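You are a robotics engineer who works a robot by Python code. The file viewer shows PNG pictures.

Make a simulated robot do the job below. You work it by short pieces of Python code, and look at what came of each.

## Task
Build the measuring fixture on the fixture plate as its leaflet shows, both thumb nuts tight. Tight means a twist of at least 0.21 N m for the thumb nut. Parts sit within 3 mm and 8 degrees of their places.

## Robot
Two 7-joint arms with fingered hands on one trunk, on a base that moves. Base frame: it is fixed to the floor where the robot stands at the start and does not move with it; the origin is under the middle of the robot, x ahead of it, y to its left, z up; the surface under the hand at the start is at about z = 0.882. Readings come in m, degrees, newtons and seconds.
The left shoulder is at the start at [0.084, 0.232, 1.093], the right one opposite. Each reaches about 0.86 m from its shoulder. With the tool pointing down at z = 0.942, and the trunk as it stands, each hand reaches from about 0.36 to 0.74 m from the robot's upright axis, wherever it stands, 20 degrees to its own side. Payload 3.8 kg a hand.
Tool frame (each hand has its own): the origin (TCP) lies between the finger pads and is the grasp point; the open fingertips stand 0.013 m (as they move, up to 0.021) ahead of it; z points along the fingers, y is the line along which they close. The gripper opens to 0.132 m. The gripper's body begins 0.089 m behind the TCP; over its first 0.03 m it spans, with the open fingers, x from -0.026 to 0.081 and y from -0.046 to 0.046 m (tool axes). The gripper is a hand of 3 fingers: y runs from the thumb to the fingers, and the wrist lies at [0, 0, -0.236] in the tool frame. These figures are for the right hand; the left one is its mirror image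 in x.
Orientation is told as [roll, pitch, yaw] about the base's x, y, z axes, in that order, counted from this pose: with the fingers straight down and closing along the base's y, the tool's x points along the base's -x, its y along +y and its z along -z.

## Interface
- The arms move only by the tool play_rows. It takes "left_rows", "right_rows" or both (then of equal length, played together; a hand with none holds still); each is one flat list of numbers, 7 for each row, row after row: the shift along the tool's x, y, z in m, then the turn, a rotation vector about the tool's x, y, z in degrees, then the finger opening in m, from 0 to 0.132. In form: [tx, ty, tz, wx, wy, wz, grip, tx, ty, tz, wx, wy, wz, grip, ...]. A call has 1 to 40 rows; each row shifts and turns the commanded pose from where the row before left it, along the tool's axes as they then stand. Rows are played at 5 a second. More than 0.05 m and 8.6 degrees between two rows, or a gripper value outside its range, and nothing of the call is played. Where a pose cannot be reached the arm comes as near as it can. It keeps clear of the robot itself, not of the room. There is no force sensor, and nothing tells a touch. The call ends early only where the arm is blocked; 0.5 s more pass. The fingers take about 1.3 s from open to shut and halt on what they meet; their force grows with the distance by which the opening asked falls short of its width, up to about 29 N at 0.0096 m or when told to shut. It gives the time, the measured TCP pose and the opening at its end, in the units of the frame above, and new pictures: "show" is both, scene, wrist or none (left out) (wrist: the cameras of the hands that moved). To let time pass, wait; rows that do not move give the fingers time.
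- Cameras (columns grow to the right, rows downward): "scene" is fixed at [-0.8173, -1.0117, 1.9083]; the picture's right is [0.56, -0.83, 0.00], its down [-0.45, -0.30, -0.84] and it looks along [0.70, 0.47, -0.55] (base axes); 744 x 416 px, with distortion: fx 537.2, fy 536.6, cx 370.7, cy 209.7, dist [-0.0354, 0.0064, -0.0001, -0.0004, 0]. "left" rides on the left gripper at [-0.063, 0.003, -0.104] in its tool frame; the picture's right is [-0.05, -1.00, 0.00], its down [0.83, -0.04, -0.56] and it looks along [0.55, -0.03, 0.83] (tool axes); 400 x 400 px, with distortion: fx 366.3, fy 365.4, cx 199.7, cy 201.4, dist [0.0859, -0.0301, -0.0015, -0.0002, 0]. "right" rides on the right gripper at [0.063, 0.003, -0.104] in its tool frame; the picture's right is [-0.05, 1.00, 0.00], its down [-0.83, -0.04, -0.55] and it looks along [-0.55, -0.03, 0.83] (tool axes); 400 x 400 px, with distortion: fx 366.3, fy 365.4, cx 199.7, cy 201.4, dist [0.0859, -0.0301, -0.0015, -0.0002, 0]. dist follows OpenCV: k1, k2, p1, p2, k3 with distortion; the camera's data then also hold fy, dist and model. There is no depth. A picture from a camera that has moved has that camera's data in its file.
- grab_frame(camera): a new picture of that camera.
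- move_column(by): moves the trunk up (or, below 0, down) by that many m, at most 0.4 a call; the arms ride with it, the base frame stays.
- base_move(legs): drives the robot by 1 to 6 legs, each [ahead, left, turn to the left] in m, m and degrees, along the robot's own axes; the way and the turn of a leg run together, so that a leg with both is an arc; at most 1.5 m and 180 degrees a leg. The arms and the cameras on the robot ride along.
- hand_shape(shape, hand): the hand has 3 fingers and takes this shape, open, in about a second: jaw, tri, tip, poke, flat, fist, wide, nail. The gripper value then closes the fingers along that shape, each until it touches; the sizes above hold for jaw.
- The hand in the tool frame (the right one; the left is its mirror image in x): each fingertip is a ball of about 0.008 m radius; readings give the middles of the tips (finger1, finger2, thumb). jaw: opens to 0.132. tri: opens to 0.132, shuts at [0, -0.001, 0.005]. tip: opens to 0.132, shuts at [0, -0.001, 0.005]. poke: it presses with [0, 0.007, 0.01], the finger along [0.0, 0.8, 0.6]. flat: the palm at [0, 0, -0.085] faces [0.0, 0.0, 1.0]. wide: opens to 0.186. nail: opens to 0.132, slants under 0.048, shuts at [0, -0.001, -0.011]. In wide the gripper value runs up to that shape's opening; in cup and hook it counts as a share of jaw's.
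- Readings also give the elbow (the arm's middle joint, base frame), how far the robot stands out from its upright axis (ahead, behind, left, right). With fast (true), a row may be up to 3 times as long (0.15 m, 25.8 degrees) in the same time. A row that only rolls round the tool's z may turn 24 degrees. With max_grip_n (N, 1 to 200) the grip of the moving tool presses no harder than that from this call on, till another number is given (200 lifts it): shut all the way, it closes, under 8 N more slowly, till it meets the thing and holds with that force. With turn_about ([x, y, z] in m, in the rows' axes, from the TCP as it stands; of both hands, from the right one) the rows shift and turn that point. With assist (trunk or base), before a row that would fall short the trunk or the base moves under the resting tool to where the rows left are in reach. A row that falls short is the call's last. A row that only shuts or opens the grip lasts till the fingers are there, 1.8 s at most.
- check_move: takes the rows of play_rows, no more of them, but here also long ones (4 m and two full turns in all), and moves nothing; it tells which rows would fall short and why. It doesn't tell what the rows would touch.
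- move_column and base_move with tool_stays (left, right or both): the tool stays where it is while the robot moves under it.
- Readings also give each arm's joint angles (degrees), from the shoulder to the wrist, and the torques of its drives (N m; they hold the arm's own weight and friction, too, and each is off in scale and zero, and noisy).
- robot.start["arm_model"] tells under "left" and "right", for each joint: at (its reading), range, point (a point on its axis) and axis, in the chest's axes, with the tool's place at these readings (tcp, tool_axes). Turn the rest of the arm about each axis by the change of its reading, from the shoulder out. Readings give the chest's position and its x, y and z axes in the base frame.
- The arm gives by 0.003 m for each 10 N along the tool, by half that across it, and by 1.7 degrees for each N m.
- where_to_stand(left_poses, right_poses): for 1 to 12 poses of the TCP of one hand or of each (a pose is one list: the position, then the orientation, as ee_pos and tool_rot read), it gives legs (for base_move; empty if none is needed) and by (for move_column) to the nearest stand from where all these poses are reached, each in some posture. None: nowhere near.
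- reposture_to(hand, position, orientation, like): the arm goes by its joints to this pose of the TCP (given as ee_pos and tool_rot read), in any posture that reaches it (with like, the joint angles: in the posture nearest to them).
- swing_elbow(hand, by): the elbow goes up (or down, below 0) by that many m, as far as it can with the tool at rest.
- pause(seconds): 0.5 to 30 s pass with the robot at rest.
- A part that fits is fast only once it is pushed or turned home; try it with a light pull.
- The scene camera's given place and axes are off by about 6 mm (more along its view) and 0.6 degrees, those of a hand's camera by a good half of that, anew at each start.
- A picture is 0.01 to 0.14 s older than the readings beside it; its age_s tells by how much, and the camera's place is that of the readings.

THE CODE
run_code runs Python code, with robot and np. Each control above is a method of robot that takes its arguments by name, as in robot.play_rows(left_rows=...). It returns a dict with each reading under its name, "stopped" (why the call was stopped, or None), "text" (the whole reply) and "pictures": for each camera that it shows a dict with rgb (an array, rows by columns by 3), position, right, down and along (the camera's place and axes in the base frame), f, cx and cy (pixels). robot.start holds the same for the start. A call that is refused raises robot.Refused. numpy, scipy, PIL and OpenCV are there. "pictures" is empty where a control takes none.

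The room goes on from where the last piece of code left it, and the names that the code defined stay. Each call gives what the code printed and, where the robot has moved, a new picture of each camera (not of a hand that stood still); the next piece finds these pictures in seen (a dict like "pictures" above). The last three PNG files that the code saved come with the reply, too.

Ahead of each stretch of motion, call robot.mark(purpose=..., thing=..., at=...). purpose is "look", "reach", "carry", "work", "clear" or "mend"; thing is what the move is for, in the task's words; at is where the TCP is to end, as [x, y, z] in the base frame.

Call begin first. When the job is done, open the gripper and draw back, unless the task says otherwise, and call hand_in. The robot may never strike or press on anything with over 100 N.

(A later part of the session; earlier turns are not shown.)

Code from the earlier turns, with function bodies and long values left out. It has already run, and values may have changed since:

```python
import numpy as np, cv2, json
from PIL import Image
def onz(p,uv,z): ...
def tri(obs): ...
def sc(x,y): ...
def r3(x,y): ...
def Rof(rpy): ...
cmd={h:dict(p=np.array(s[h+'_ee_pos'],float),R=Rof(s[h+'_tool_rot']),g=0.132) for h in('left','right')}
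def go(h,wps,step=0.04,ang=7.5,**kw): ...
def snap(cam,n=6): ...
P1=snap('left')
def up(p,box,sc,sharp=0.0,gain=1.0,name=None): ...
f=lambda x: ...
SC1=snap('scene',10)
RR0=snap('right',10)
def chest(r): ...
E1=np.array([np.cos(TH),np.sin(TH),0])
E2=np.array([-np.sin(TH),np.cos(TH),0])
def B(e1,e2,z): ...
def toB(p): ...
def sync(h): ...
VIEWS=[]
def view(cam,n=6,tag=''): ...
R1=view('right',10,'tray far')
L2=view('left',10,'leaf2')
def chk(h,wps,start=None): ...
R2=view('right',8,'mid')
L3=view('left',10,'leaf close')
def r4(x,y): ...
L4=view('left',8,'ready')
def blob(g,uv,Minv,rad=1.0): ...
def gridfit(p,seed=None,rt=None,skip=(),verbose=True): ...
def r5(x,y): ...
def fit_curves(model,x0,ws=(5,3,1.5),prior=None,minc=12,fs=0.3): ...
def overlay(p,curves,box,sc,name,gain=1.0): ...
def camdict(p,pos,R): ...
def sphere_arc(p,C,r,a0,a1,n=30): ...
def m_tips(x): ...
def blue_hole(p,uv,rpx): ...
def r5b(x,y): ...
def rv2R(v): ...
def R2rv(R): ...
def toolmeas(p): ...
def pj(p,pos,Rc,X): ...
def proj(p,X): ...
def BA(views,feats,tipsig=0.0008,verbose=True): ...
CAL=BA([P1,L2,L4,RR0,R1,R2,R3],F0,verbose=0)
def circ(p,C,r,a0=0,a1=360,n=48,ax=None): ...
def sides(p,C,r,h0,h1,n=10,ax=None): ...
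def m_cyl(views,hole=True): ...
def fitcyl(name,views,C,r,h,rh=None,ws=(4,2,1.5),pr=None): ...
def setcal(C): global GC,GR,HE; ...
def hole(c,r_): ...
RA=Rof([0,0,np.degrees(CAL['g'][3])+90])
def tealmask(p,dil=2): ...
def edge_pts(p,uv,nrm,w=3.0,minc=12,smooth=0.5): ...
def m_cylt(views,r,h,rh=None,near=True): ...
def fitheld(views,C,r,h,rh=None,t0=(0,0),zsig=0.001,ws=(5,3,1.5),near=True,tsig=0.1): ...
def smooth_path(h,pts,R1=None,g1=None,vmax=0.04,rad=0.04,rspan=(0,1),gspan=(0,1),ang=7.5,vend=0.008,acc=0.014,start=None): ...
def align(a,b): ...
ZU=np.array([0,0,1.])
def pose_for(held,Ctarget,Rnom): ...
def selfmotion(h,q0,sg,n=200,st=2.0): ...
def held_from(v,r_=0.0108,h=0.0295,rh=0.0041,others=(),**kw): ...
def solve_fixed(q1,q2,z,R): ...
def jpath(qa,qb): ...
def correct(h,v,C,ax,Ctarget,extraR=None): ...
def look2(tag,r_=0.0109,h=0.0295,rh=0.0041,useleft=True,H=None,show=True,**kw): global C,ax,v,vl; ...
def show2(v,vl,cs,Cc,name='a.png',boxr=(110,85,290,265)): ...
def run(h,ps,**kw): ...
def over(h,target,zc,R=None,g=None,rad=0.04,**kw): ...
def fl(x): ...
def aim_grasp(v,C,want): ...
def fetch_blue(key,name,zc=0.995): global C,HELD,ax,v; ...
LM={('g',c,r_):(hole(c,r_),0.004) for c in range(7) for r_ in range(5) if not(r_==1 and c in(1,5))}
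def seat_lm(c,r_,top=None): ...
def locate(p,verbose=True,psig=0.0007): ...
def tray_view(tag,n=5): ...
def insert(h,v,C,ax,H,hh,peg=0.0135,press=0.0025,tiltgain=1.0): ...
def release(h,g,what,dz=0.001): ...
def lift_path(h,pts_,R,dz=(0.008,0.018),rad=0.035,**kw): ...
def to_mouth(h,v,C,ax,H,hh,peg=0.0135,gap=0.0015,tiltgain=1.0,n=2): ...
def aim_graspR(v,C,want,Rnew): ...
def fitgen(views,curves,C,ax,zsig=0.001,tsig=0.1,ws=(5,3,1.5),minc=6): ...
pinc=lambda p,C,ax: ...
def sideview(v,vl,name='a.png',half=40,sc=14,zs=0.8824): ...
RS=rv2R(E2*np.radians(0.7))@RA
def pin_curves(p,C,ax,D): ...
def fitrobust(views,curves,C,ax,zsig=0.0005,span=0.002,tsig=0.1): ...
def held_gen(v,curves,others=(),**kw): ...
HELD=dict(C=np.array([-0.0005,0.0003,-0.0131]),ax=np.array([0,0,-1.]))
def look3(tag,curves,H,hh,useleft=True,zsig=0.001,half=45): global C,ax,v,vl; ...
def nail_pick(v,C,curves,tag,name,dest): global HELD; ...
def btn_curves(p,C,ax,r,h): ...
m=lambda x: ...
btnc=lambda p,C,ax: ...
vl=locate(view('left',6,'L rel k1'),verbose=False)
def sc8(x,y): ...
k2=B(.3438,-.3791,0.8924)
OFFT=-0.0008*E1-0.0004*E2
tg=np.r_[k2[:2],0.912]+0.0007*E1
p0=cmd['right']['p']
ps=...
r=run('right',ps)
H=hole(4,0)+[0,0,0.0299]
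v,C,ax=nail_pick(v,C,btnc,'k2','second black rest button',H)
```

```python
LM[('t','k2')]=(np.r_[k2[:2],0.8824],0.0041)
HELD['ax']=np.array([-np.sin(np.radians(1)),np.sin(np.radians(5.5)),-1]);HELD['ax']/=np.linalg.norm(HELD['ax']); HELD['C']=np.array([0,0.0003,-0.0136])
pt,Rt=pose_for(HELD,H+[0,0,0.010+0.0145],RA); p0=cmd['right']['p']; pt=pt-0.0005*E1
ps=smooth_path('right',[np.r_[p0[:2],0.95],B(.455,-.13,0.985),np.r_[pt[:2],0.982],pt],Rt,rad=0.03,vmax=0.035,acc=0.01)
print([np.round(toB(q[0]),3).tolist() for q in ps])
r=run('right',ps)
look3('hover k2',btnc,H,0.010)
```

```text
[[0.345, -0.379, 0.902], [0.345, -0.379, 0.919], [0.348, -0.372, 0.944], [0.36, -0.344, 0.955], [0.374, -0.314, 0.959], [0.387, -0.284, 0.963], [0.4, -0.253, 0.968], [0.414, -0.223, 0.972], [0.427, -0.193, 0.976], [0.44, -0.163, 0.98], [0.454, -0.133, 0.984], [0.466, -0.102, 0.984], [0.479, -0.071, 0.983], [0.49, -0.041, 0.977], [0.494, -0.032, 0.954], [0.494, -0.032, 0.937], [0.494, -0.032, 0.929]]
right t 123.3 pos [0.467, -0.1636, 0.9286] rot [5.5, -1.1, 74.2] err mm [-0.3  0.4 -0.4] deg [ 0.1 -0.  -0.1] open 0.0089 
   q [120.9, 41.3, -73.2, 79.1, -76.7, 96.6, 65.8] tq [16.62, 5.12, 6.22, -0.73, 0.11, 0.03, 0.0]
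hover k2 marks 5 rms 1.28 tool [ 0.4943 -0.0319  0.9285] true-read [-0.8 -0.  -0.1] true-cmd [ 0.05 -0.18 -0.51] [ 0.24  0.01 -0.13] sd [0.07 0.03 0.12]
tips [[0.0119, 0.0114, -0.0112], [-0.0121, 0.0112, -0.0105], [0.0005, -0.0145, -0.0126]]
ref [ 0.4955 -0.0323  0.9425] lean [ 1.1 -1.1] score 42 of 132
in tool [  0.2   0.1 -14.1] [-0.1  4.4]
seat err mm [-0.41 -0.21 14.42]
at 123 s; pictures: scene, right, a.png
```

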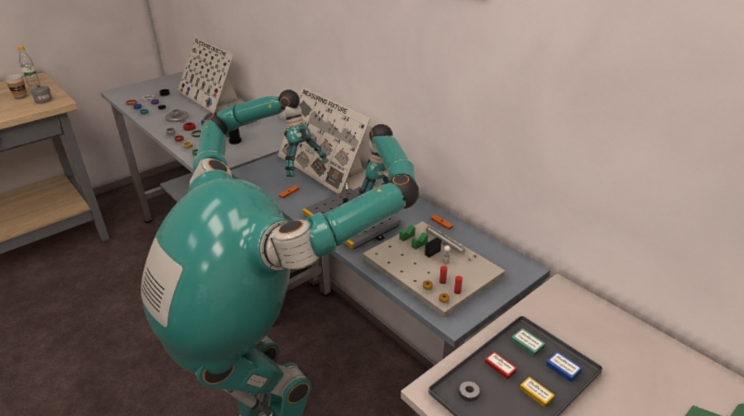

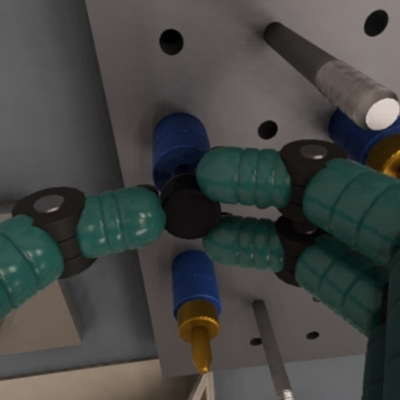

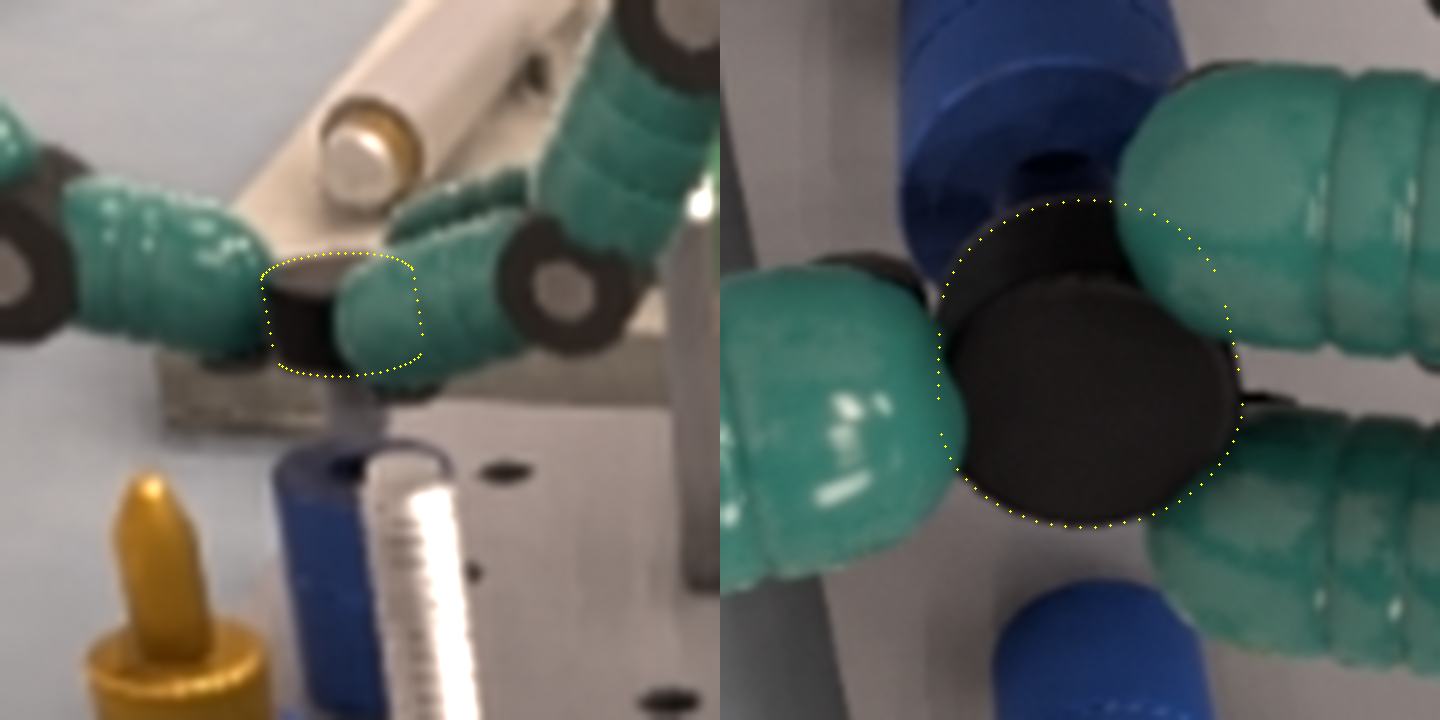

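```python
robot.mark(purpose='work',thing='press the second rest button home',at=fl(H-[0,0,0.004]))
r=insert('right',v,C,ax,H,0.010,peg=0.0105,press=0.0018,tiltgain=0.3)
look3('seat k2',btnc,H,0.010)
```

```text
right t 124.7 pos [0.4687, -0.1645, 0.9146] rot [5.0, -0.9, 74.2] err mm [ 0.8 -0.4  1.8] deg [ 0.2 -0.2 -0.1] open 0.0093 
   q [119.8, 41.0, -73.8, 79.9, -78.0, 95.3, 66.2] tq [14.47, 4.1, 4.98, -0.05, 0.13, -0.14, 0.02]
seat k2 marks 3 rms 1.62 tool [ 0.4947 -0.0312  0.9148] true-read [-0.7  0.4  0.1] true-cmd [-0.12  0.47  2.03] [ 0.14 -0.14 -0.13] sd [0.06 0.05 0.33]
tips [[0.0119, 0.0114, -0.0112], [-0.0121, 0.0112, -0.0105], [0.0005, -0.0145, -0.0126]]
ref [ 0.4958 -0.0303  0.9278] lean [-6.3  3.4] score 38 of 132
in tool [ -1.1   0.1 -13. ] [-4.2 11.3]
seat err mm [ 1.11  1.06 -0.23]
at 125 s; pictures: scene, right, a.png
```

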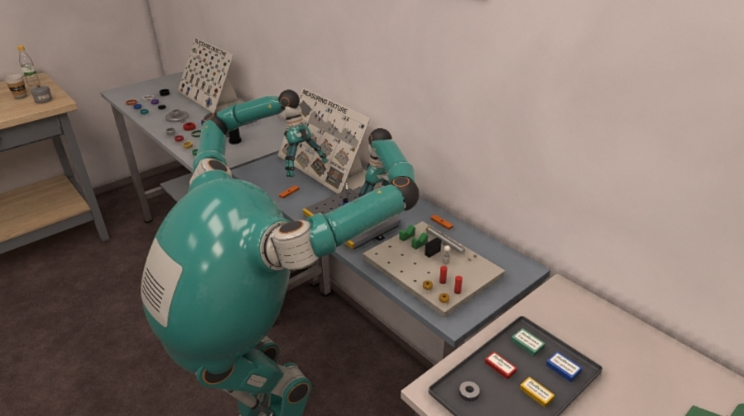

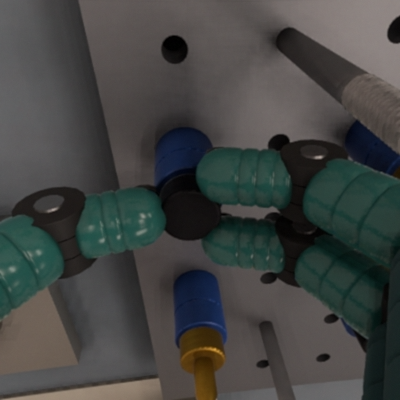

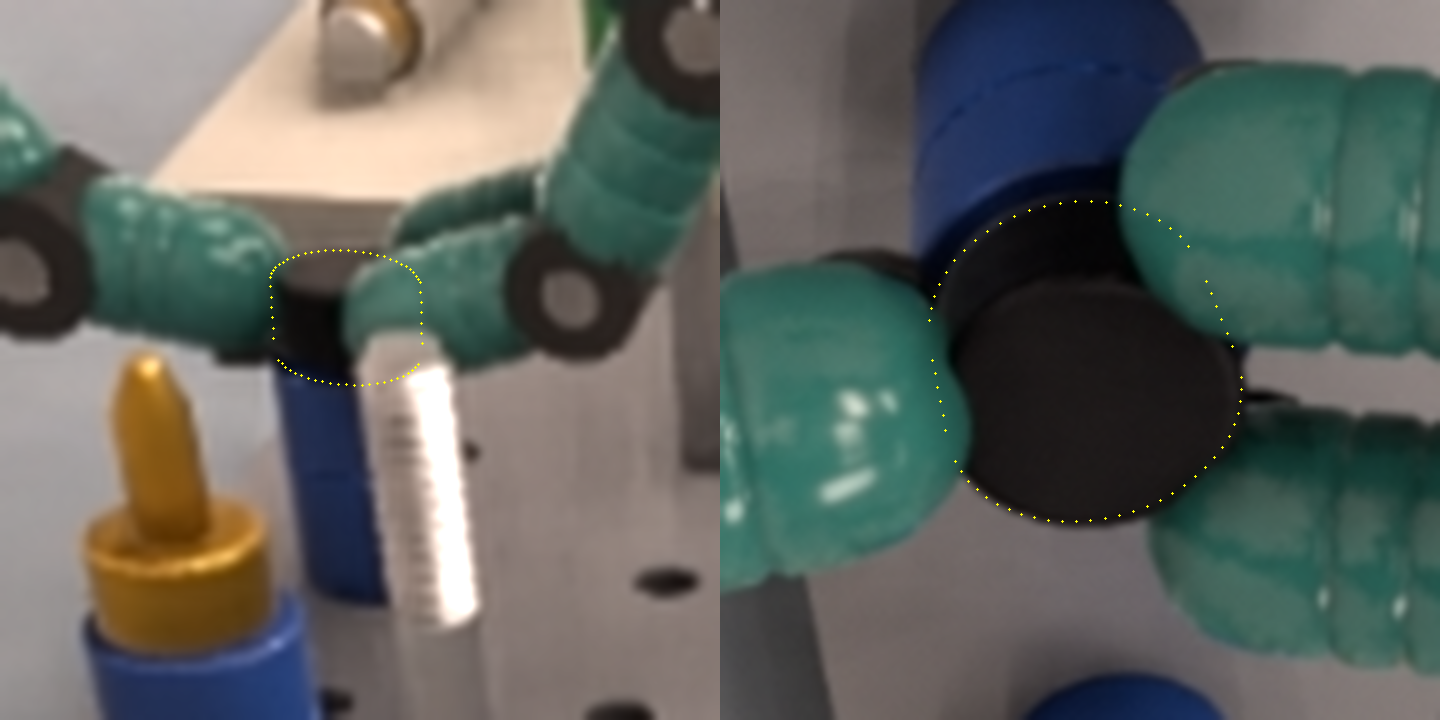

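```python
r=release('right',0.028,'second black rest button'); LM.pop(('s',4,0)); assert r['right_opening']>0.023
v=locate(view('right',5,'rel k2')); vl=locate(view('left',6,'L rel k2'),verbose=False)
C,ax,cs=fitgen([v,vl],btnc,hole(4,0)+[0,0,0.04],ZU,tsig=0.01); print(toB(C-hole(4,0))*1000)
LMsave=dict(LM)
LM.clear(); LM.update({('g',c,r_):(hole(c,r_),0.004) for c in range(7) for r_ in range(5) if not(r_==1 and c in(1,5))})
locate(L3); LM.clear(); LM.update(LMsave)
for n,obs in [('hole FR',[(P1,r3(675,121)),(L2,r5(930,343)),(R2,r3(685,1124))]),('hole BL',[(L2,r5(594,177)),(L3,r4(1324,270))]),('corner FL',[(P1,r3(417,143)),(L2,r5(637,455)),(L3,r4(1267,638))]),('corner FR',[(P1,r3(724,165)),(L2,r5(1013,373))]),('FL bottom',[(L2,r5(632,468)),(L3,r4(1252,664))]),('strapR',[(RR0,r3(717,795)),(R1,r5b(1409,1165)),(R2,r3(176,910)),(L4,r3(1055,944))]),('leaf corner',[(P1,r3(290,382)),(L3,r4(1058,1088)),(L4,r3(1007,317))])]:
    X,e=tri([(p['cal'],uv) for p,uv in obs]); print(n,toB(X),e)
print('boss',[toB(onz(L2['cal'],r5(779,203),z)) for z in(0.90,0.905,0.91)])
print('leaflet top right',toB(tri([(L2['cal'],(238,86)),(SC1,sc(480,192))])[0]))
SC2=snap('scene',10); up(SC2,(265,150,425,250),9,0.6,name='a.png')
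```

```text
right t 126.3 pos [0.4687, -0.1631, 0.915] rot [5.1, -0.8, 74.2] err mm [0.8 1.  1.2] deg [ 0.1 -0.1 -0.1] open 0.0255 
   q [119.7, 41.0, -73.9, 79.9, -78.0, 95.3, 66.2] tq [16.73, 4.19, 6.12, -1.04, 0.12, 0.09, -0.02]
rel k2 marks 4 rms 1.56 tool [ 0.4946 -0.0311  0.9131] true-read [-1.1  0.2 -0.6] true-cmd [-0.24  0.56 -0.64] [ 0.21 -0.05 -0.11] sd [0.05 0.04 0.19]
ref [ 0.4952 -0.031   0.9282] lean deg (e1,e2) [-0.6  0.7] fit 0.13 123
[-0.5899  0.8611 40.0347]
leaf close marks 3 rms 0.14 tool [0.4838 0.2051 1.0056] true-read [ 0.3  0.3 -0.6] true-cmd [-1.2   0.12  0.58] [-0.1  -0.05  0.08] sd [0.28 0.26 0.3 ]
hole FR [0.5855 0.0254 0.8719] [array([-0. ,  0.1]), array([-0. ,  0.1]), array([-0.1,  0.1])]
hole BL [0.658  0.0972 0.8713] [array([ 0.1, -0. ]), array([-0.2, -0. ])]
corner FL [0.5717 0.1154 0.8714] [array([0. , 0.4]), array([-0.1, -0.2]), array([-0. , -0.1])]
corner FR [0.5722 0.0071 0.8715] [array([ 0. , -0.4]), array([0.1, 0.3])]
FL bottom [0.5765 0.1113 0.8518] [array([0.1, 0. ]), array([-0.2, -0.1])]
strapR [ 0.637  -0.211   0.8695] [array([0.2, 0.4]), array([0. , 0.1]), array([-0.1, -0.3]), array([-0.2, -0.2])]
leaf corner [0.4868 0.1568 0.867 ] [array([0.2, 0.2]), array([-0.6, -0.6]), array([-0.3,  0.3])]
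boss [array([0.6212, 0.0617, 0.9   ]), array([0.6183, 0.0642, 0.905 ]), array([0.6154, 0.0667, 0.91  ])]
leaflet top right [0.6327 0.1589 1.1362]
at 126 s; pictures: scene, right, a.png
```

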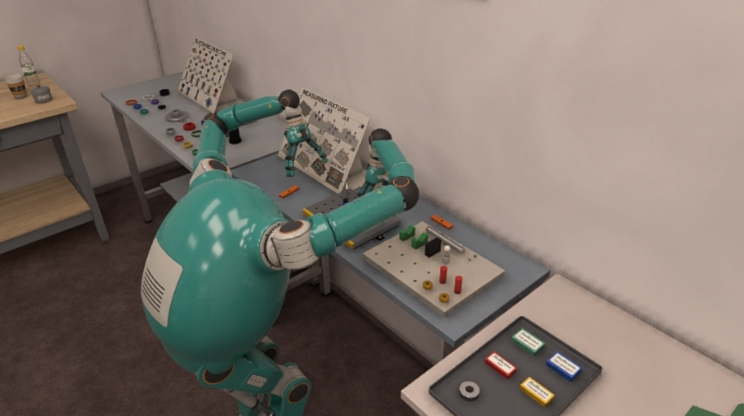

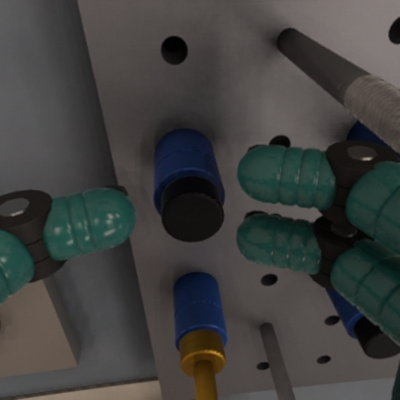

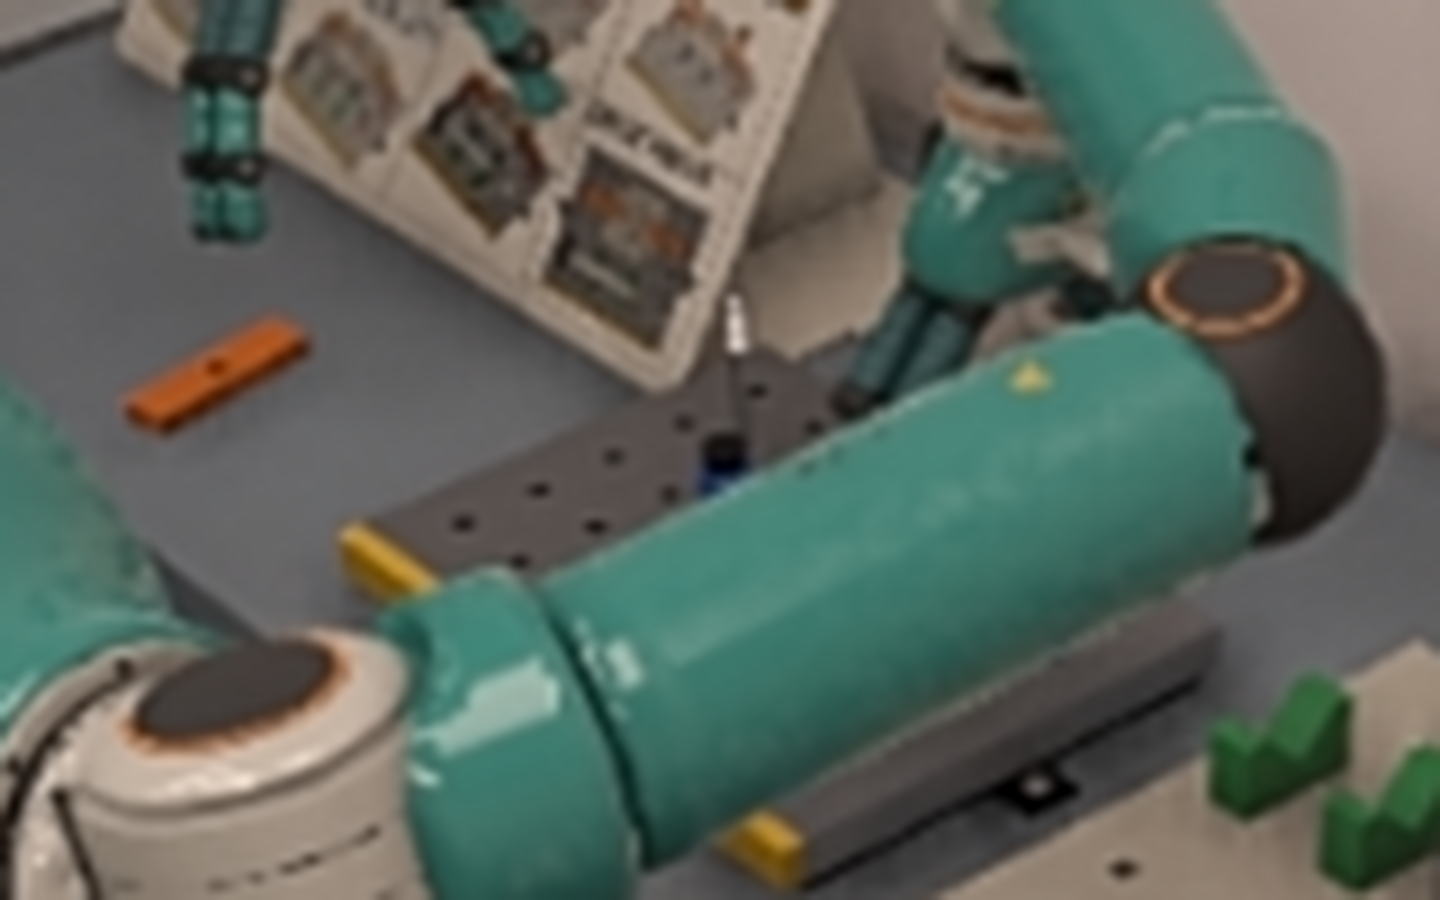

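```python
print('table back edge',[toB(onz(RR0['cal'],r3(*u),0.8595)) for u in[(0,790),(600,870),(1150,955)]],[toB(onz(R1['cal'],u,0.8595)) for u in[(150,351),(380,348)]])
WPC=B(0.6218,0.0613,0.8995)
robot.mark(purpose='reach',thing='workpiece',at=fl(WPC-[0,0,0.008]))
p0=cmd['right']['p']
ps=smooth_path('right',[np.r_[p0[:2],0.975],B(.51,-.015,0.995)],RA,0.05,rad=0.02,rspan=(0.4,1),gspan=(0.5,1))
r=run('right',ps,max_grip_n=200)
last=robot.hand_shape(shape='jaw',hand='right'); cmd['right']['g']=0.132
old=np.array(last['robot x, y, heading']); 
last=robot.base_move(legs=[[0.06,0.02,0.0]],tool_stays='left'); print(last['text'])
new=np.array(last['robot x, y, heading']); print(old,new)
sync('right'); sync('left'); CH=chest(last)
v=locate(view('right',5,'after base')); vl=locate(view('left',6,'L after base'))
```

```text
table back edge [array([ 0.7059, -0.5025,  0.8595]), array([ 0.7012, -0.2469,  0.8595]), array([0.698 , 0.0174, 0.8595])] [array([ 0.7026, -0.5166,  0.8595]), array([ 0.7096, -0.1676,  0.8595])]
right t 127.9 pos [0.4882, -0.1531, 0.9928] rot [0.1, -0.2, 74.1] err mm [ 1.2 -0.9 -2.2] deg [ 0.2  0.  -0.2] open 0.0494 
   q [128.2, 38.3, -72.0, 73.2, -77.6, 100.7, 65.1] tq [16.33, 5.12, 5.81, -0.65, 0.05, 0.02, 0.02]
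time_s: 131.1
left_ee_pos: [0.4433, 0.1052, 0.9906]
left_tool_rot: [0.0, 20.1, 74.5]
left_opening: 0.1317
left_shape: jaw
left_fingertips: [[-0.0129, 0.0734, 0.0046], [0.0121, 0.0742, 0.0043], [-0.0001, -0.0748, 0.0034]]
left_joint angles: [85.5, 92.4, -29.2, 127.5, -58.9, 87.6, 63.7]
left_joint torques: [6.71, 7.41, 4.87, -1.51, -0.03, -0.05, -0.13]
left_elbow: [0.3807, 0.4561, 1.1249]
right_ee_pos: [0.5525, -0.1475, 0.9943]
right_tool_rot: [0.1, -0.2, 74.1]
right_opening: 0.1319
right_shape: jaw
right_fingertips: [[0.0121, 0.0736, 0.0045], [-0.0131, 0.0742, 0.0053], [-0.0007, -0.0758, 0.0042]]
right_joint angles: [128.2, 38.3, -72.0, 73.2, -77.6, 100.7, 65.2]
right_joint torques: [16.59, 4.57, 5.68, -1.39, 0.08, 0.08, 0.02]
right_elbow: [0.3397, -0.3492, 1.1679]
trunk travel left (down, up): [-0.373, 0.109]
robot x, y, heading: [0.0271, 0.0055, -15.7]
stands out: [0.635, 0.28, 0.593, 0.327]
chest position: [0.0648, -0.0047, 1.0731]
chest axes: [[0.8582, -0.2397, -0.454], [0.269, 0.9631, -0.0001], [0.4373, -0.1221, 0.891]]
[ -0.0375   0.0023 -15.6   ] [  0.0271   0.0055 -15.7   ]
after base marks 5 rms 0.31 tool [0.5702 0.0061 0.9938] true-read [-1.5 -0.6 -1. ] true-cmd [-1.6  -1.14 -0.53] [-0.04  0.01  0.15] sd [0.21 0.14 0.31]
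L after base marks 22 rms 0.44 tool [0.3984 0.2189 0.9908] true-read [-0.7 -1.4 -0.3] true-cmd [-0.04 -2.08  0.19] [-0.01  0.05 -0.08] sd [0.09 0.08 0.11]
at 131 s; pictures: scene, right
```

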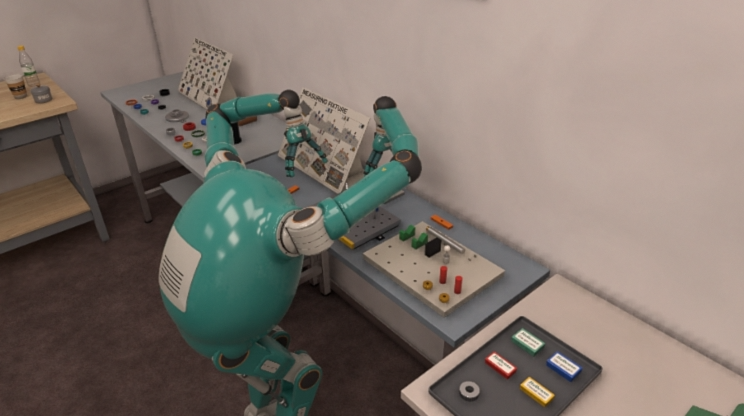

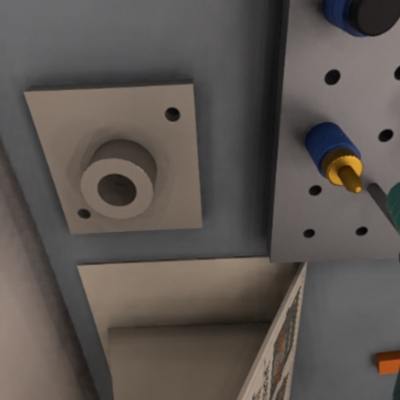

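```python
def seg(p,A,Bq,n=14,m=0.08): return proj(p,np.array(A)+(np.array(Bq)-np.array(A))*np.linspace(m,1-m,n)[:,None])
WP=dict(hx=0.050,hy=0.054,t=0.012,rb=0.022,hb=0.028,ri=0.012,rh=0.0043)
def wp_curves(p,C,R,W=None,boss=True):
    """C: centre of the plate's top face; R columns: e1,e2,up of the workpiece"""
    W=W or WP; ax=R[:,2]; out=[]; loc=R.T@(p['position']-C)
    P=lambda a,b,c=0:C+R@np.array([a,b,c])
    cs=[(1,1),(1,-1),(-1,-1),(-1,1)]
    for i in range(4):
        a,b=cs[i],cs[(i+1)%4]; out.append(seg(p,P(a[0]*W['hx'],a[1]*W['hy']),P(b[0]*W['hx'],b[1]*W['hy']),18))
    for sgn in(1,-1): out.append(circ(p,P(sgn*0.036,sgn*0.036),W['rh'],0,360,16,ax))
    if boss:
        out.append(circ(p,P(0,0,W['hb']),W['rb'],0,360,40,ax)); out.append(circ(p,P(0,0,W['hb']),W['ri'],0,360,24,ax))
    return [(p,u) for u in out]
vs=[v['cal'],L2['cal'],L3['cal'],P1['cal']]
keys=['hx','hy','rb','hb','ri','rh']
def m(x):
    W=dict(WP); W.update(zip(keys,x[4:])); return sum([wp_curves(p,x[:3],rv2R([0,0,x[3]]),W) for p in vs],[])
x,e,n=fit_curves(m,np.r_[B(.6218,.0613,.8716),CAL['g'][3],[WP[k] for k in keys]],ws=(4,2,1.5),minc=8)
print(toB(x[:3]),np.degrees(x[3]-CAL['g'][3]),dict(zip(keys,np.round(x[4:]*1000,2))),e,n); WP.update(zip(keys,x[4:])); WP0=(x[:3].copy(),rv2R([0,0,x[3]]))
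overlay(v['cal'],[c[1] for c in m(x) if c[0] is v['cal']],(0,60,240,260),5,'a.png',1.3)
RA=Rof([0,0,np.degrees(CAL['g'][3])+90])
print(chk('right',[(B(.623,.061,.93),RA,None),(B(.623,.061,.89),RA,None),(B(.623,.061,.90),RA,None),(B(.60,.05,1.02),RA,None),(B(.46,.004,1.02),RA,None),(B(.46,.004,.96),RA,None),(B(.46,.004,1.0),RA,None),(B(.4,-.435,1.0),RA,None),(B(.4,-.435,.925),RA,None),(B(.4,-.435,1.02),RA,None),(B(.46,.112,1.02),RA,None)]))
```

```text
[0.6215 0.0615 0.8721] 0.06274724899656411 {'hx': np.float64(50.11), 'hy': np.float64(54.05), 'rb': np.float64(21.83), 'hb': np.float64(27.88), 'ri': np.float64(11.77), 'rh': np.float64(4.5)} 0.1093081205441247 470
every row is in reach
at 131 s; pictures: scene, a.png
```

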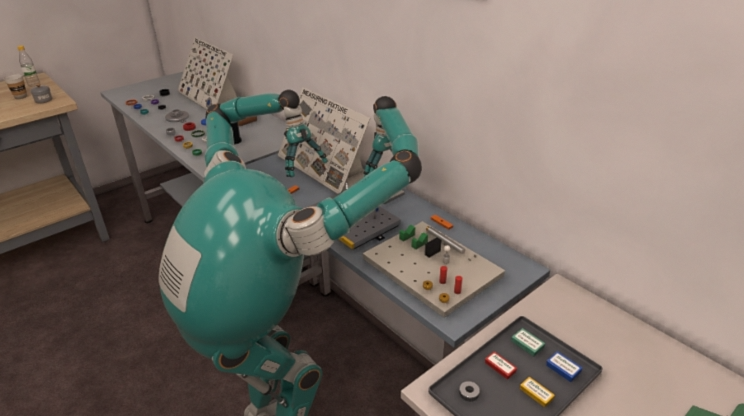

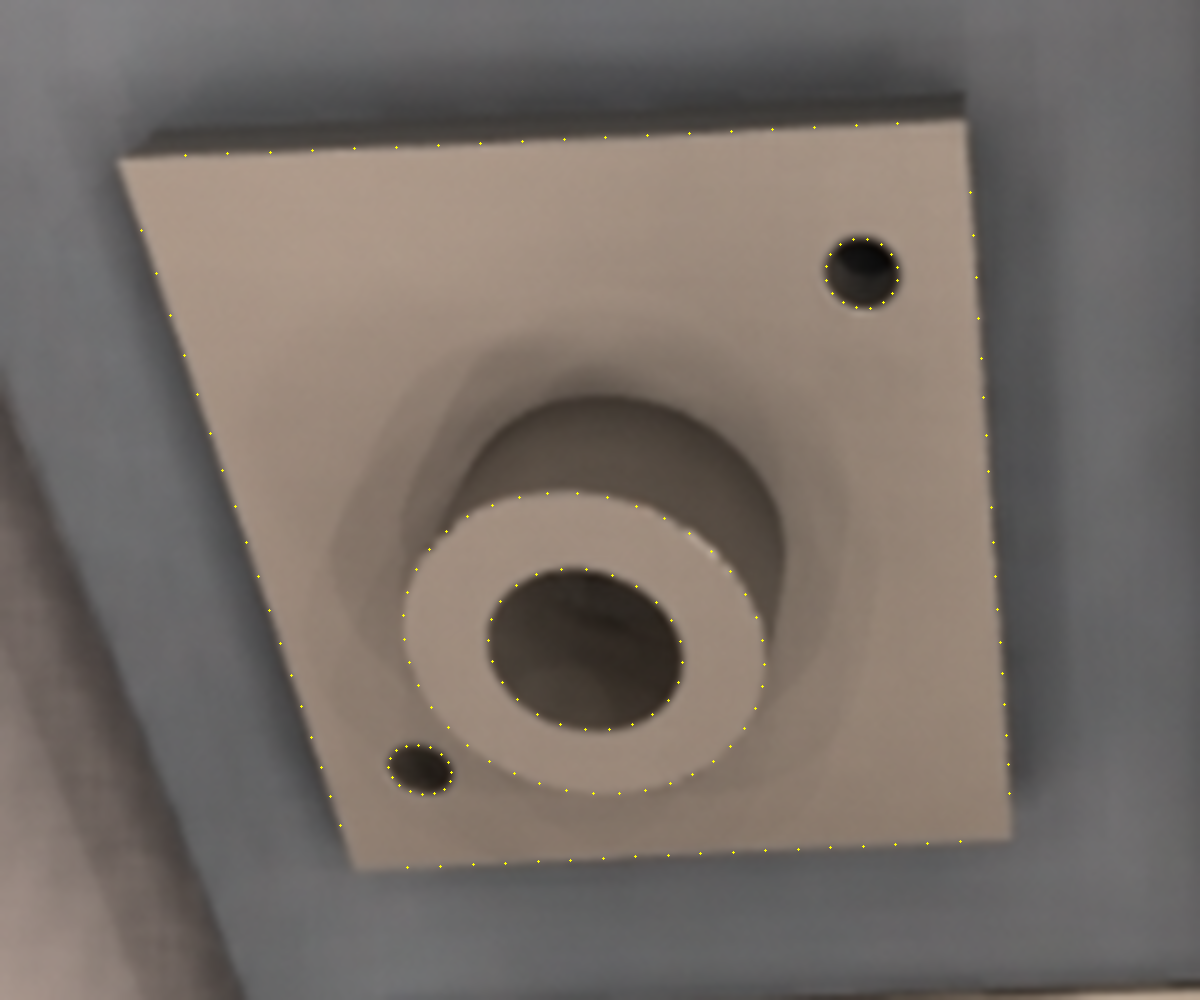

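```python
WC=WP0[0]; OFFW=v['off'].copy()
tg=np.r_[WC[:2],0.920]+0.001*E1
robot.mark(purpose='reach',thing='workpiece',at=fl(np.r_[tg[:2],0.891]))
ps=smooth_path('right',[np.r_[(tg-OFFW)[:2],0.965],tg-OFFW],RA,0.06,rad=0.04,vmax=0.02,gspan=(0,0.4))
print([(np.round(toB(q[0]),3).tolist(),round(q[2],3)) for q in ps])
ps=[(cmd['right']['p'],cmd['right']['R'],0.10)]*0+ps
r=run('right',ps)
v=locate(view('right',5,'pre wp')); print(v['tips'].tolist())
def fitrigid(views,curves,C,R,psig=0.003,rsig=0.05,ws=(6,3,1.5),minc=6,verbose=True):
    psig=np.ones(3)*psig; rsig=np.ones(3)*rsig
    def m(x): return sum([curves(p['cal'],C+x[:3],rv2R(x[3:])@R) for p in views],[])
    x,e,n=fit_curves(m,np.zeros(6),ws=ws,prior=lambda x:np.r_[x[:3]/psig,x[3:]/rsig]*0.3,minc=minc)
    C1,R1=C+x[:3],rv2R(x[3:])@R
    if verbose: print('ref',toB(C1),'rot about e1,e2,z',np.round(np.degrees(toB(R2rv(R1@GR.T))),2),'fit',round(e,2),n)
    return C1,R1,m(x)
C,Rw,cs=fitrigid([v],wp_curves,WC,WP0[1]); print('boss top in tool',v['tool'][1].T@(C+Rw[:,2]*0.028-v['tool'][0])*1000)
```

```text
[([0.576, 0.012, 0.992], np.float64(0.121)), ([0.587, 0.024, 0.986], np.float64(0.095)), ([0.598, 0.035, 0.979], np.float64(0.068)), ([0.609, 0.047, 0.972], np.float64(0.06)), ([0.618, 0.056, 0.96], np.float64(0.06)), ([0.623, 0.061, 0.945], np.float64(0.06)), ([0.624, 0.063, 0.927], np.float64(0.06)), ([0.624, 0.063, 0.921], np.float64(0.06))]
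right t 133.9 pos [0.616, -0.1097, 0.9199] rot [0.1, -0.2, 74.1] err mm [-1.8 -1.4 -0.6] deg [ 0.2  0.  -0.2] open 0.0604 
   q [125.2, 22.4, -76.1, 49.3, -83.1, 94.7, 54.5] tq [17.55, 5.9, 4.84, -0.35, 0.05, -0.01, 0.03]
pre wp marks 0 rms None tool [0.6226 0.0604 0.9209] true-read [0. 0. 0.] true-cmd [-1.47 -2.23  0.32] [ 0.1   0.13 -0.16] sd [0.7 0.7 0.7]
[[0.0119, 0.0383, 0.0048], [-0.0123, 0.0376, 0.0047], [0.0, -0.0401, 0.0042]]
ref [0.6224 0.0609 0.8727] rot about e1,e2,z [ 0.09  0.02 -0.01] fit 0.19 141
boss top in tool [-0.4222  0.2265 20.148 ]
at 134 s; pictures: scene, right
```

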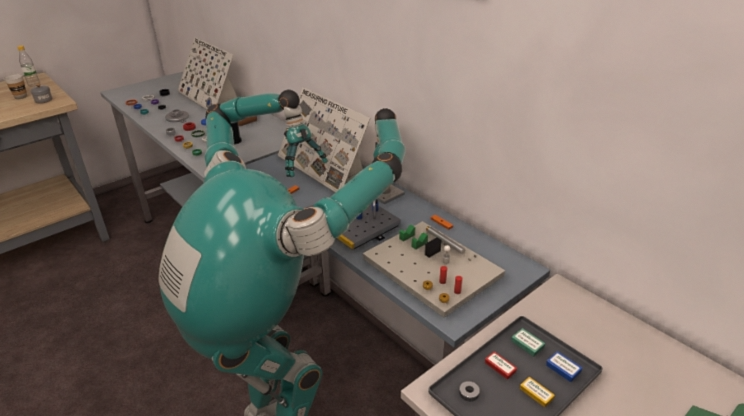

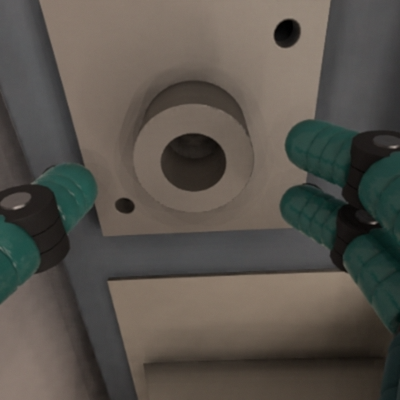

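```python
RW=rv2R(E2*np.radians(1.5))@RA
pg=aim_graspR(v,C+Rw[:,2]*0.028,[0.0,0.001,-0.010],RW)
r=go('right',[(pg,RW,0.06,3),(None,None,0.0,1),(None,None,0.0,1)],max_grip_n=24)
v=locate(view('right',5,'grip wp')); print(v['tips'].tolist())
C,Rw,cs=fitrigid([v],wp_curves,WC,WP0[1]); tp,tR=v['tool']; HW=dict(C=tR.T@(C-tp),R=tR.T@Rw); print(HW['C']*1000)
HT=hole(3,1)+[0,0,0.0403+0.012]
robot.mark(purpose='carry',thing='workpiece',at=fl(HT+[0,0,0.018]))
r=go('right',[(pg+[0,0,0.014],None,None,2)])
v=locate(view('right',5,'lift wp')); print(v['tips'].tolist())
def held_rigid(v,curves,others=(),**kw):
    tp,tR=v['tool']; C,R,cs=fitrigid([v]+list(others),curves,tp+tR@HW['C'],tR@HW['R'],**kw)
    HW['C']=tR.T@(C-tp); HW['R']=tR.T@R; print('in tool',np.round(HW['C']*1000,1)); return C,R,cs
C,Rw,cs=held_rigid(v,wp_curves)
overlay(v['cal'],[c[1] for c in cs],(0,0,400,330),3,'a.png',1.3)
```

```text
right t 136.6 pos [0.6167, -0.1085, 0.8888] rot [1.4, 0.3, 74.2] err mm [-1.7 -0.5 -1.6] deg [-0.3 -0.  -0.1] open 0.0365 
   q [122.8, 20.8, -77.0, 47.6, -83.6, 93.2, 53.6] tq [18.33, 4.96, 4.78, -0.23, 0.2, 0.24, 0.03]
grip wp marks 0 rms None tool [0.6228 0.0617 0.8894] true-read [0. 0. 0.] true-cmd [-1.74 -1.37 -0.96] [-0.23 -0.08 -0.14] sd [0.7 0.7 0.7]
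[[0.0124, 0.0249, 0.0047], [-0.0126, 0.0255, 0.0046], [-0.0003, -0.0265, 0.0028]]
ref [0.6222 0.061  0.8719] rot about e1,e2,z [0.02 0.1  0.14] fit 0.16 125
[ 0.604   0.1322 17.5531]
right t 137.4 pos [0.617, -0.1081, 0.9041] rot [1.4, 0.3, 74.2] err mm [-1.4 -0.1 -0.3] deg [-0.3 -0.  -0.1] open 0.0362 
   q [124.0, 20.9, -76.5, 47.1, -83.1, 94.5, 53.3] tq [20.43, 6.55, 5.61, -0.71, 0.11, 0.12, -0.01]
lift wp marks 0 rms None tool [0.6229 0.062  0.9047] true-read [0. 0. 0.] true-cmd [-1.66 -1.07  0.32] [-0.28 -0.06 -0.12] sd [0.7 0.7 0.7]
[[0.0124, 0.0249, 0.0047], [-0.0126, 0.0255, 0.0046], [-0.0003, -0.0265, 0.0028]]
ref [0.6223 0.0613 0.8869] rot about e1,e2,z [-0.01 -0.15  0.24] fit 0.16 121
in tool [ 0.7  0.2 17.8]
at 137 s; pictures: scene, right, a.png
```

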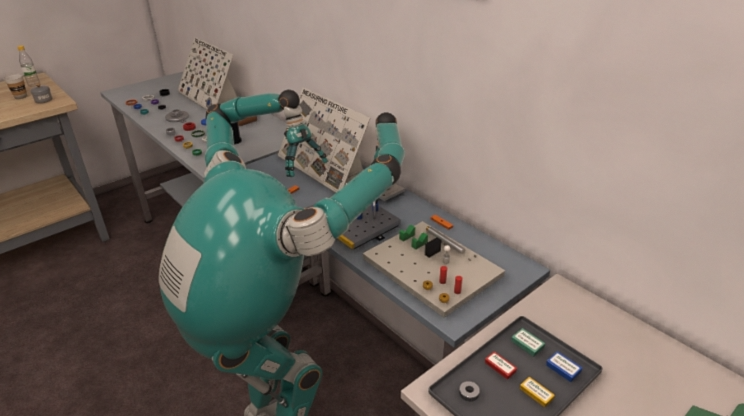

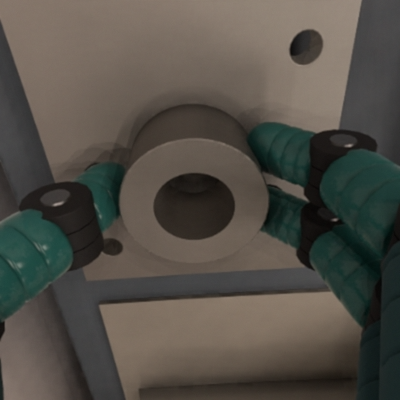

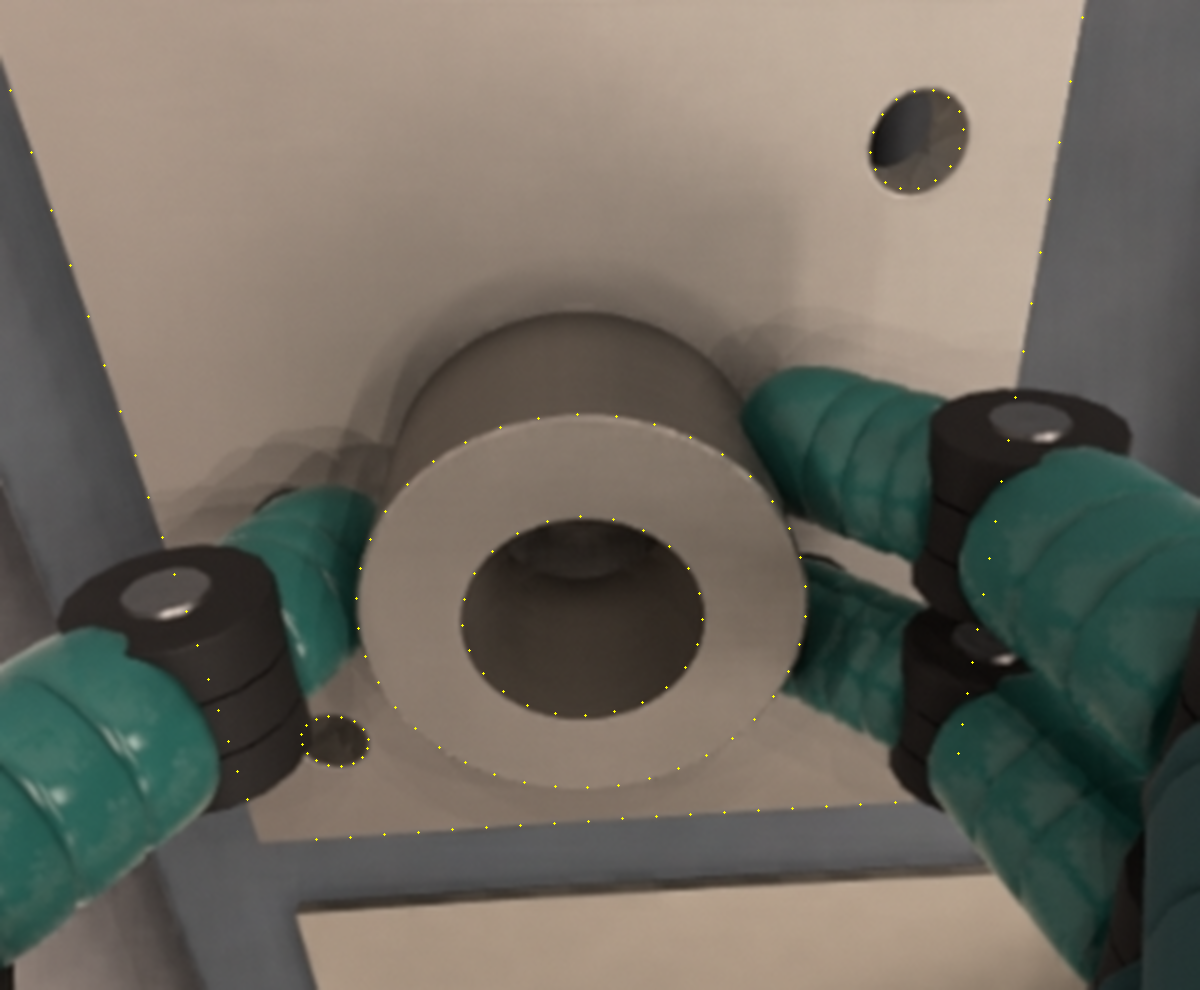

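```python
def pose_rigid(HW,Ct,Rt_): 
    R=Rt_@HW['R'].T; return np.array(Ct)-R@HW['C'],R
pt,Rt=pose_rigid(HW,HT+[0,0,0.0175+0.005],GR); pt=pt-v['off']*[1,1,0]
p0=cmd['right']['p']
ps=smooth_path('right',[B(.615,.05,1.005),np.r_[pt[:2],1.008],pt],Rt,rad=0.045,vmax=0.028,acc=0.008,vend=0.006)
print([np.round(toB(q[0]),3).tolist() for q in ps])
r=run('right',ps)
def look4(tag,curves,Ct,Rt_=None,useleft=True,half=100,**kw):
    global v,vl,C,Rw
    v=locate(view('right',5,tag)); vl=locate(view('left',6,'L '+tag)); print('tips',v['tips'].tolist())
    C,Rw,cs=held_rigid(v,curves,others=[vl] if useleft else [],**kw)
    print('err mm',np.round(toB(C-Ct)*1000,2))
    u=np.clip(proj(vl['cal'],C).astype(int),half,400-half)
    a=overlay(vl['cal'],[c[1] for c in cs if c[0] is vl['cal']],(u[0]-half,u[1]-half,u[0]+half,u[1]+half),800//(2*half),None,1.2)[::-1,::-1]
    b=overlay(v['cal'],[c[1] for c in cs if c[0] is v['cal']],(0,0,400,400),2,None,1.3)
    Image.fromarray(np.concatenate([a,b],1)).save('a.png')
look4('hover wp',wp_curves,HT)
```

```text
[[0.624, 0.062, 0.91], [0.623, 0.061, 0.923], [0.621, 0.058, 0.943], [0.618, 0.055, 0.969], [0.607, 0.049, 0.992], [0.585, 0.042, 1.004], [0.56, 0.034, 1.006], [0.535, 0.027, 1.007], [0.51, 0.02, 1.007], [0.485, 0.012, 1.006], [0.466, 0.007, 0.998], [0.462, 0.006, 0.986], [0.462, 0.006, 0.981]]
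right t 140.5 pos [0.4447, -0.1209, 0.9807] rot [1.6, 0.2, 74.2] err mm [-1.8 -1.8 -0.1] deg [ 0.1 -0.   0.2] open 0.0359 
   q [125.9, 45.0, -68.5, 100.6, -72.4, 98.6, 86.1] tq [15.8, 4.02, 7.08, -2.01, 0.0, -0.02, -0.06]
hover wp marks 0 rms None tool [0.4605 0.0036 0.9808] true-read [0. 0. 0.] true-cmd [-1.6  -2.34  0.02] [0.1  0.09 0.22] sd [0.7 0.7 0.7]
L hover wp marks 22 rms 0.41 tool [0.3985 0.2189 0.991 ] true-read [-0.8 -1.3 -0.2] true-cmd [ 0.05 -2.1   0.36] [-0.02  0.02 -0.08] sd [0.09 0.08 0.11]
tips [[0.0124, 0.0249, 0.0047], [-0.0126, 0.0255, 0.0046], [-0.0003, -0.0265, 0.0028]]
ref [0.4597 0.0036 0.9624] rot about e1,e2,z [-0.17 -0.21  0.52] fit 0.35 245
in tool [-0.1  0.2 18.4]
err mm [-0.03 -0.51 21.97]
at 140 s; pictures: scene, right, a.png
```

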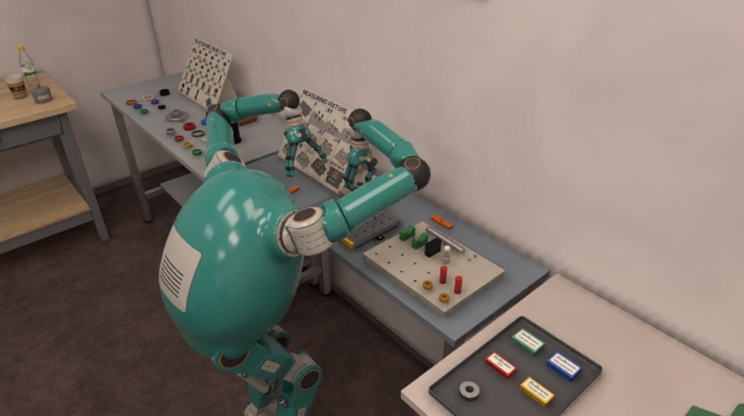

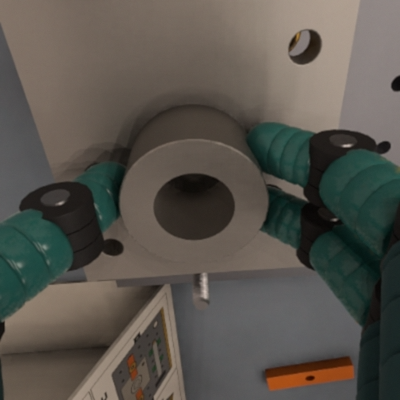

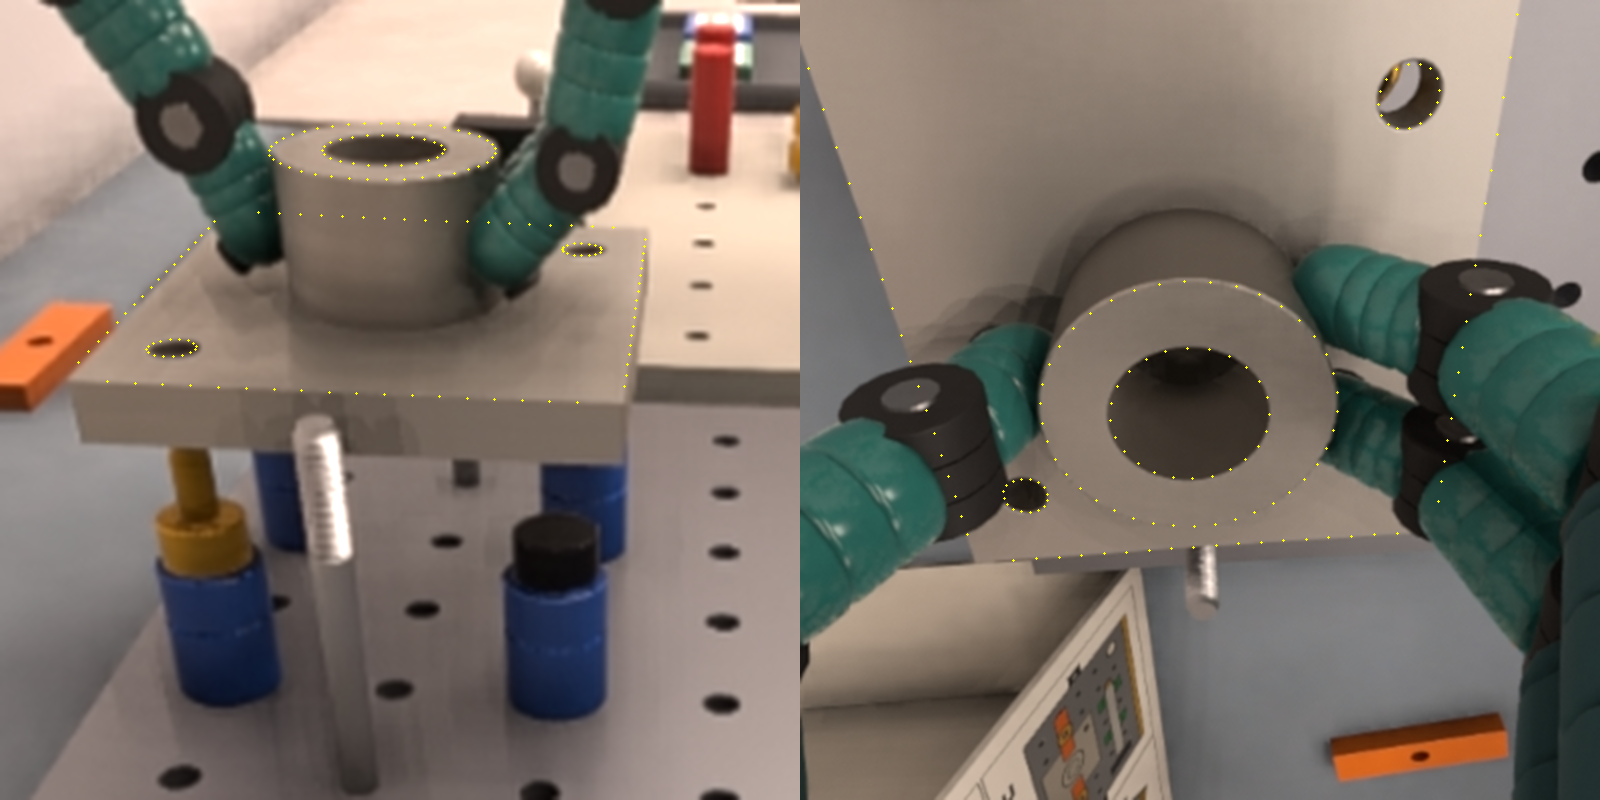

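```python
def fitrigid_free(v,vl,curves,C,R,ws=(3,2,1.5),psig=0.0007):
    """joint fit; the holding hand's pose may shift within its reading noise"""
    h=v['cam']; tp,tR=v['tool']; ps=max(np.max(v['sd']),1e-4) if len(v['lm'])>=3 else psig
    def m(x):
        R2=rv2R(x[9:12])@tR; pc=camdict(v['cal'],tp+x[6:9]+R2@HE[h][0],R2@HE[h][1]); pc['teal']=tealmask(v['cal'])
        return curves(pc,C+x[:3],rv2R(x[3:6])@R)+curves(vl['cal'],C+x[:3],rv2R(x[3:6])@R)
    x,e,n=fit_curves(m,np.zeros(12),ws=ws,prior=lambda x:np.r_[x[:3]/0.005,x[3:6]/0.1,x[6:9]/ps,x[9:]/np.radians(0.1)]*0.3,minc=6)
    R2=rv2R(x[9:12])@tR; v['tool']=(tp+x[6:9],R2); v['cal']=camdict(v['cal'],tp+x[6:9]+R2@HE[h][0],R2@HE[h][1]); v['off']=v['tool'][0]-v['cmd']['p']
    C1,R1=C+x[:3],rv2R(x[3:6])@R
    print('ref',toB(C1),'rot',np.round(np.degrees(toB(R2rv(R1@GR.T))),2),'hand shift',np.round(toB(x[6:9])*1000,2),'fit',round(e,2),n)
    return C1,R1
_=fitrigid([vl],wp_curves,C,Rw,ws=(3,2,1.5))
C,Rw=fitrigid_free(v,vl,wp_curves,C,Rw); print('err',toB(C-HT)*1000)
for sgn,k in((1,(2,0)),(-1,(4,2))): print(toB(C+Rw@np.array([sgn*0.036,sgn*0.036,-0.012])-hole(*k))*1000)
```

```text
ref [0.4583 0.0059 0.9631] rot about e1,e2,z [0.09 0.07 0.49] fit 0.17 152
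ref [0.4583 0.0059 0.9631] rot [0.1  0.05 0.54] hand shift [-1.51  2.73  0.35] fit 0.18 270
err [-1.4189  1.7835 22.5784]
[-1.7694  2.14   62.9069]
[-1.0913  1.4682 62.85  ]
at 140 s; pictures: none, as the robot has not moved
```

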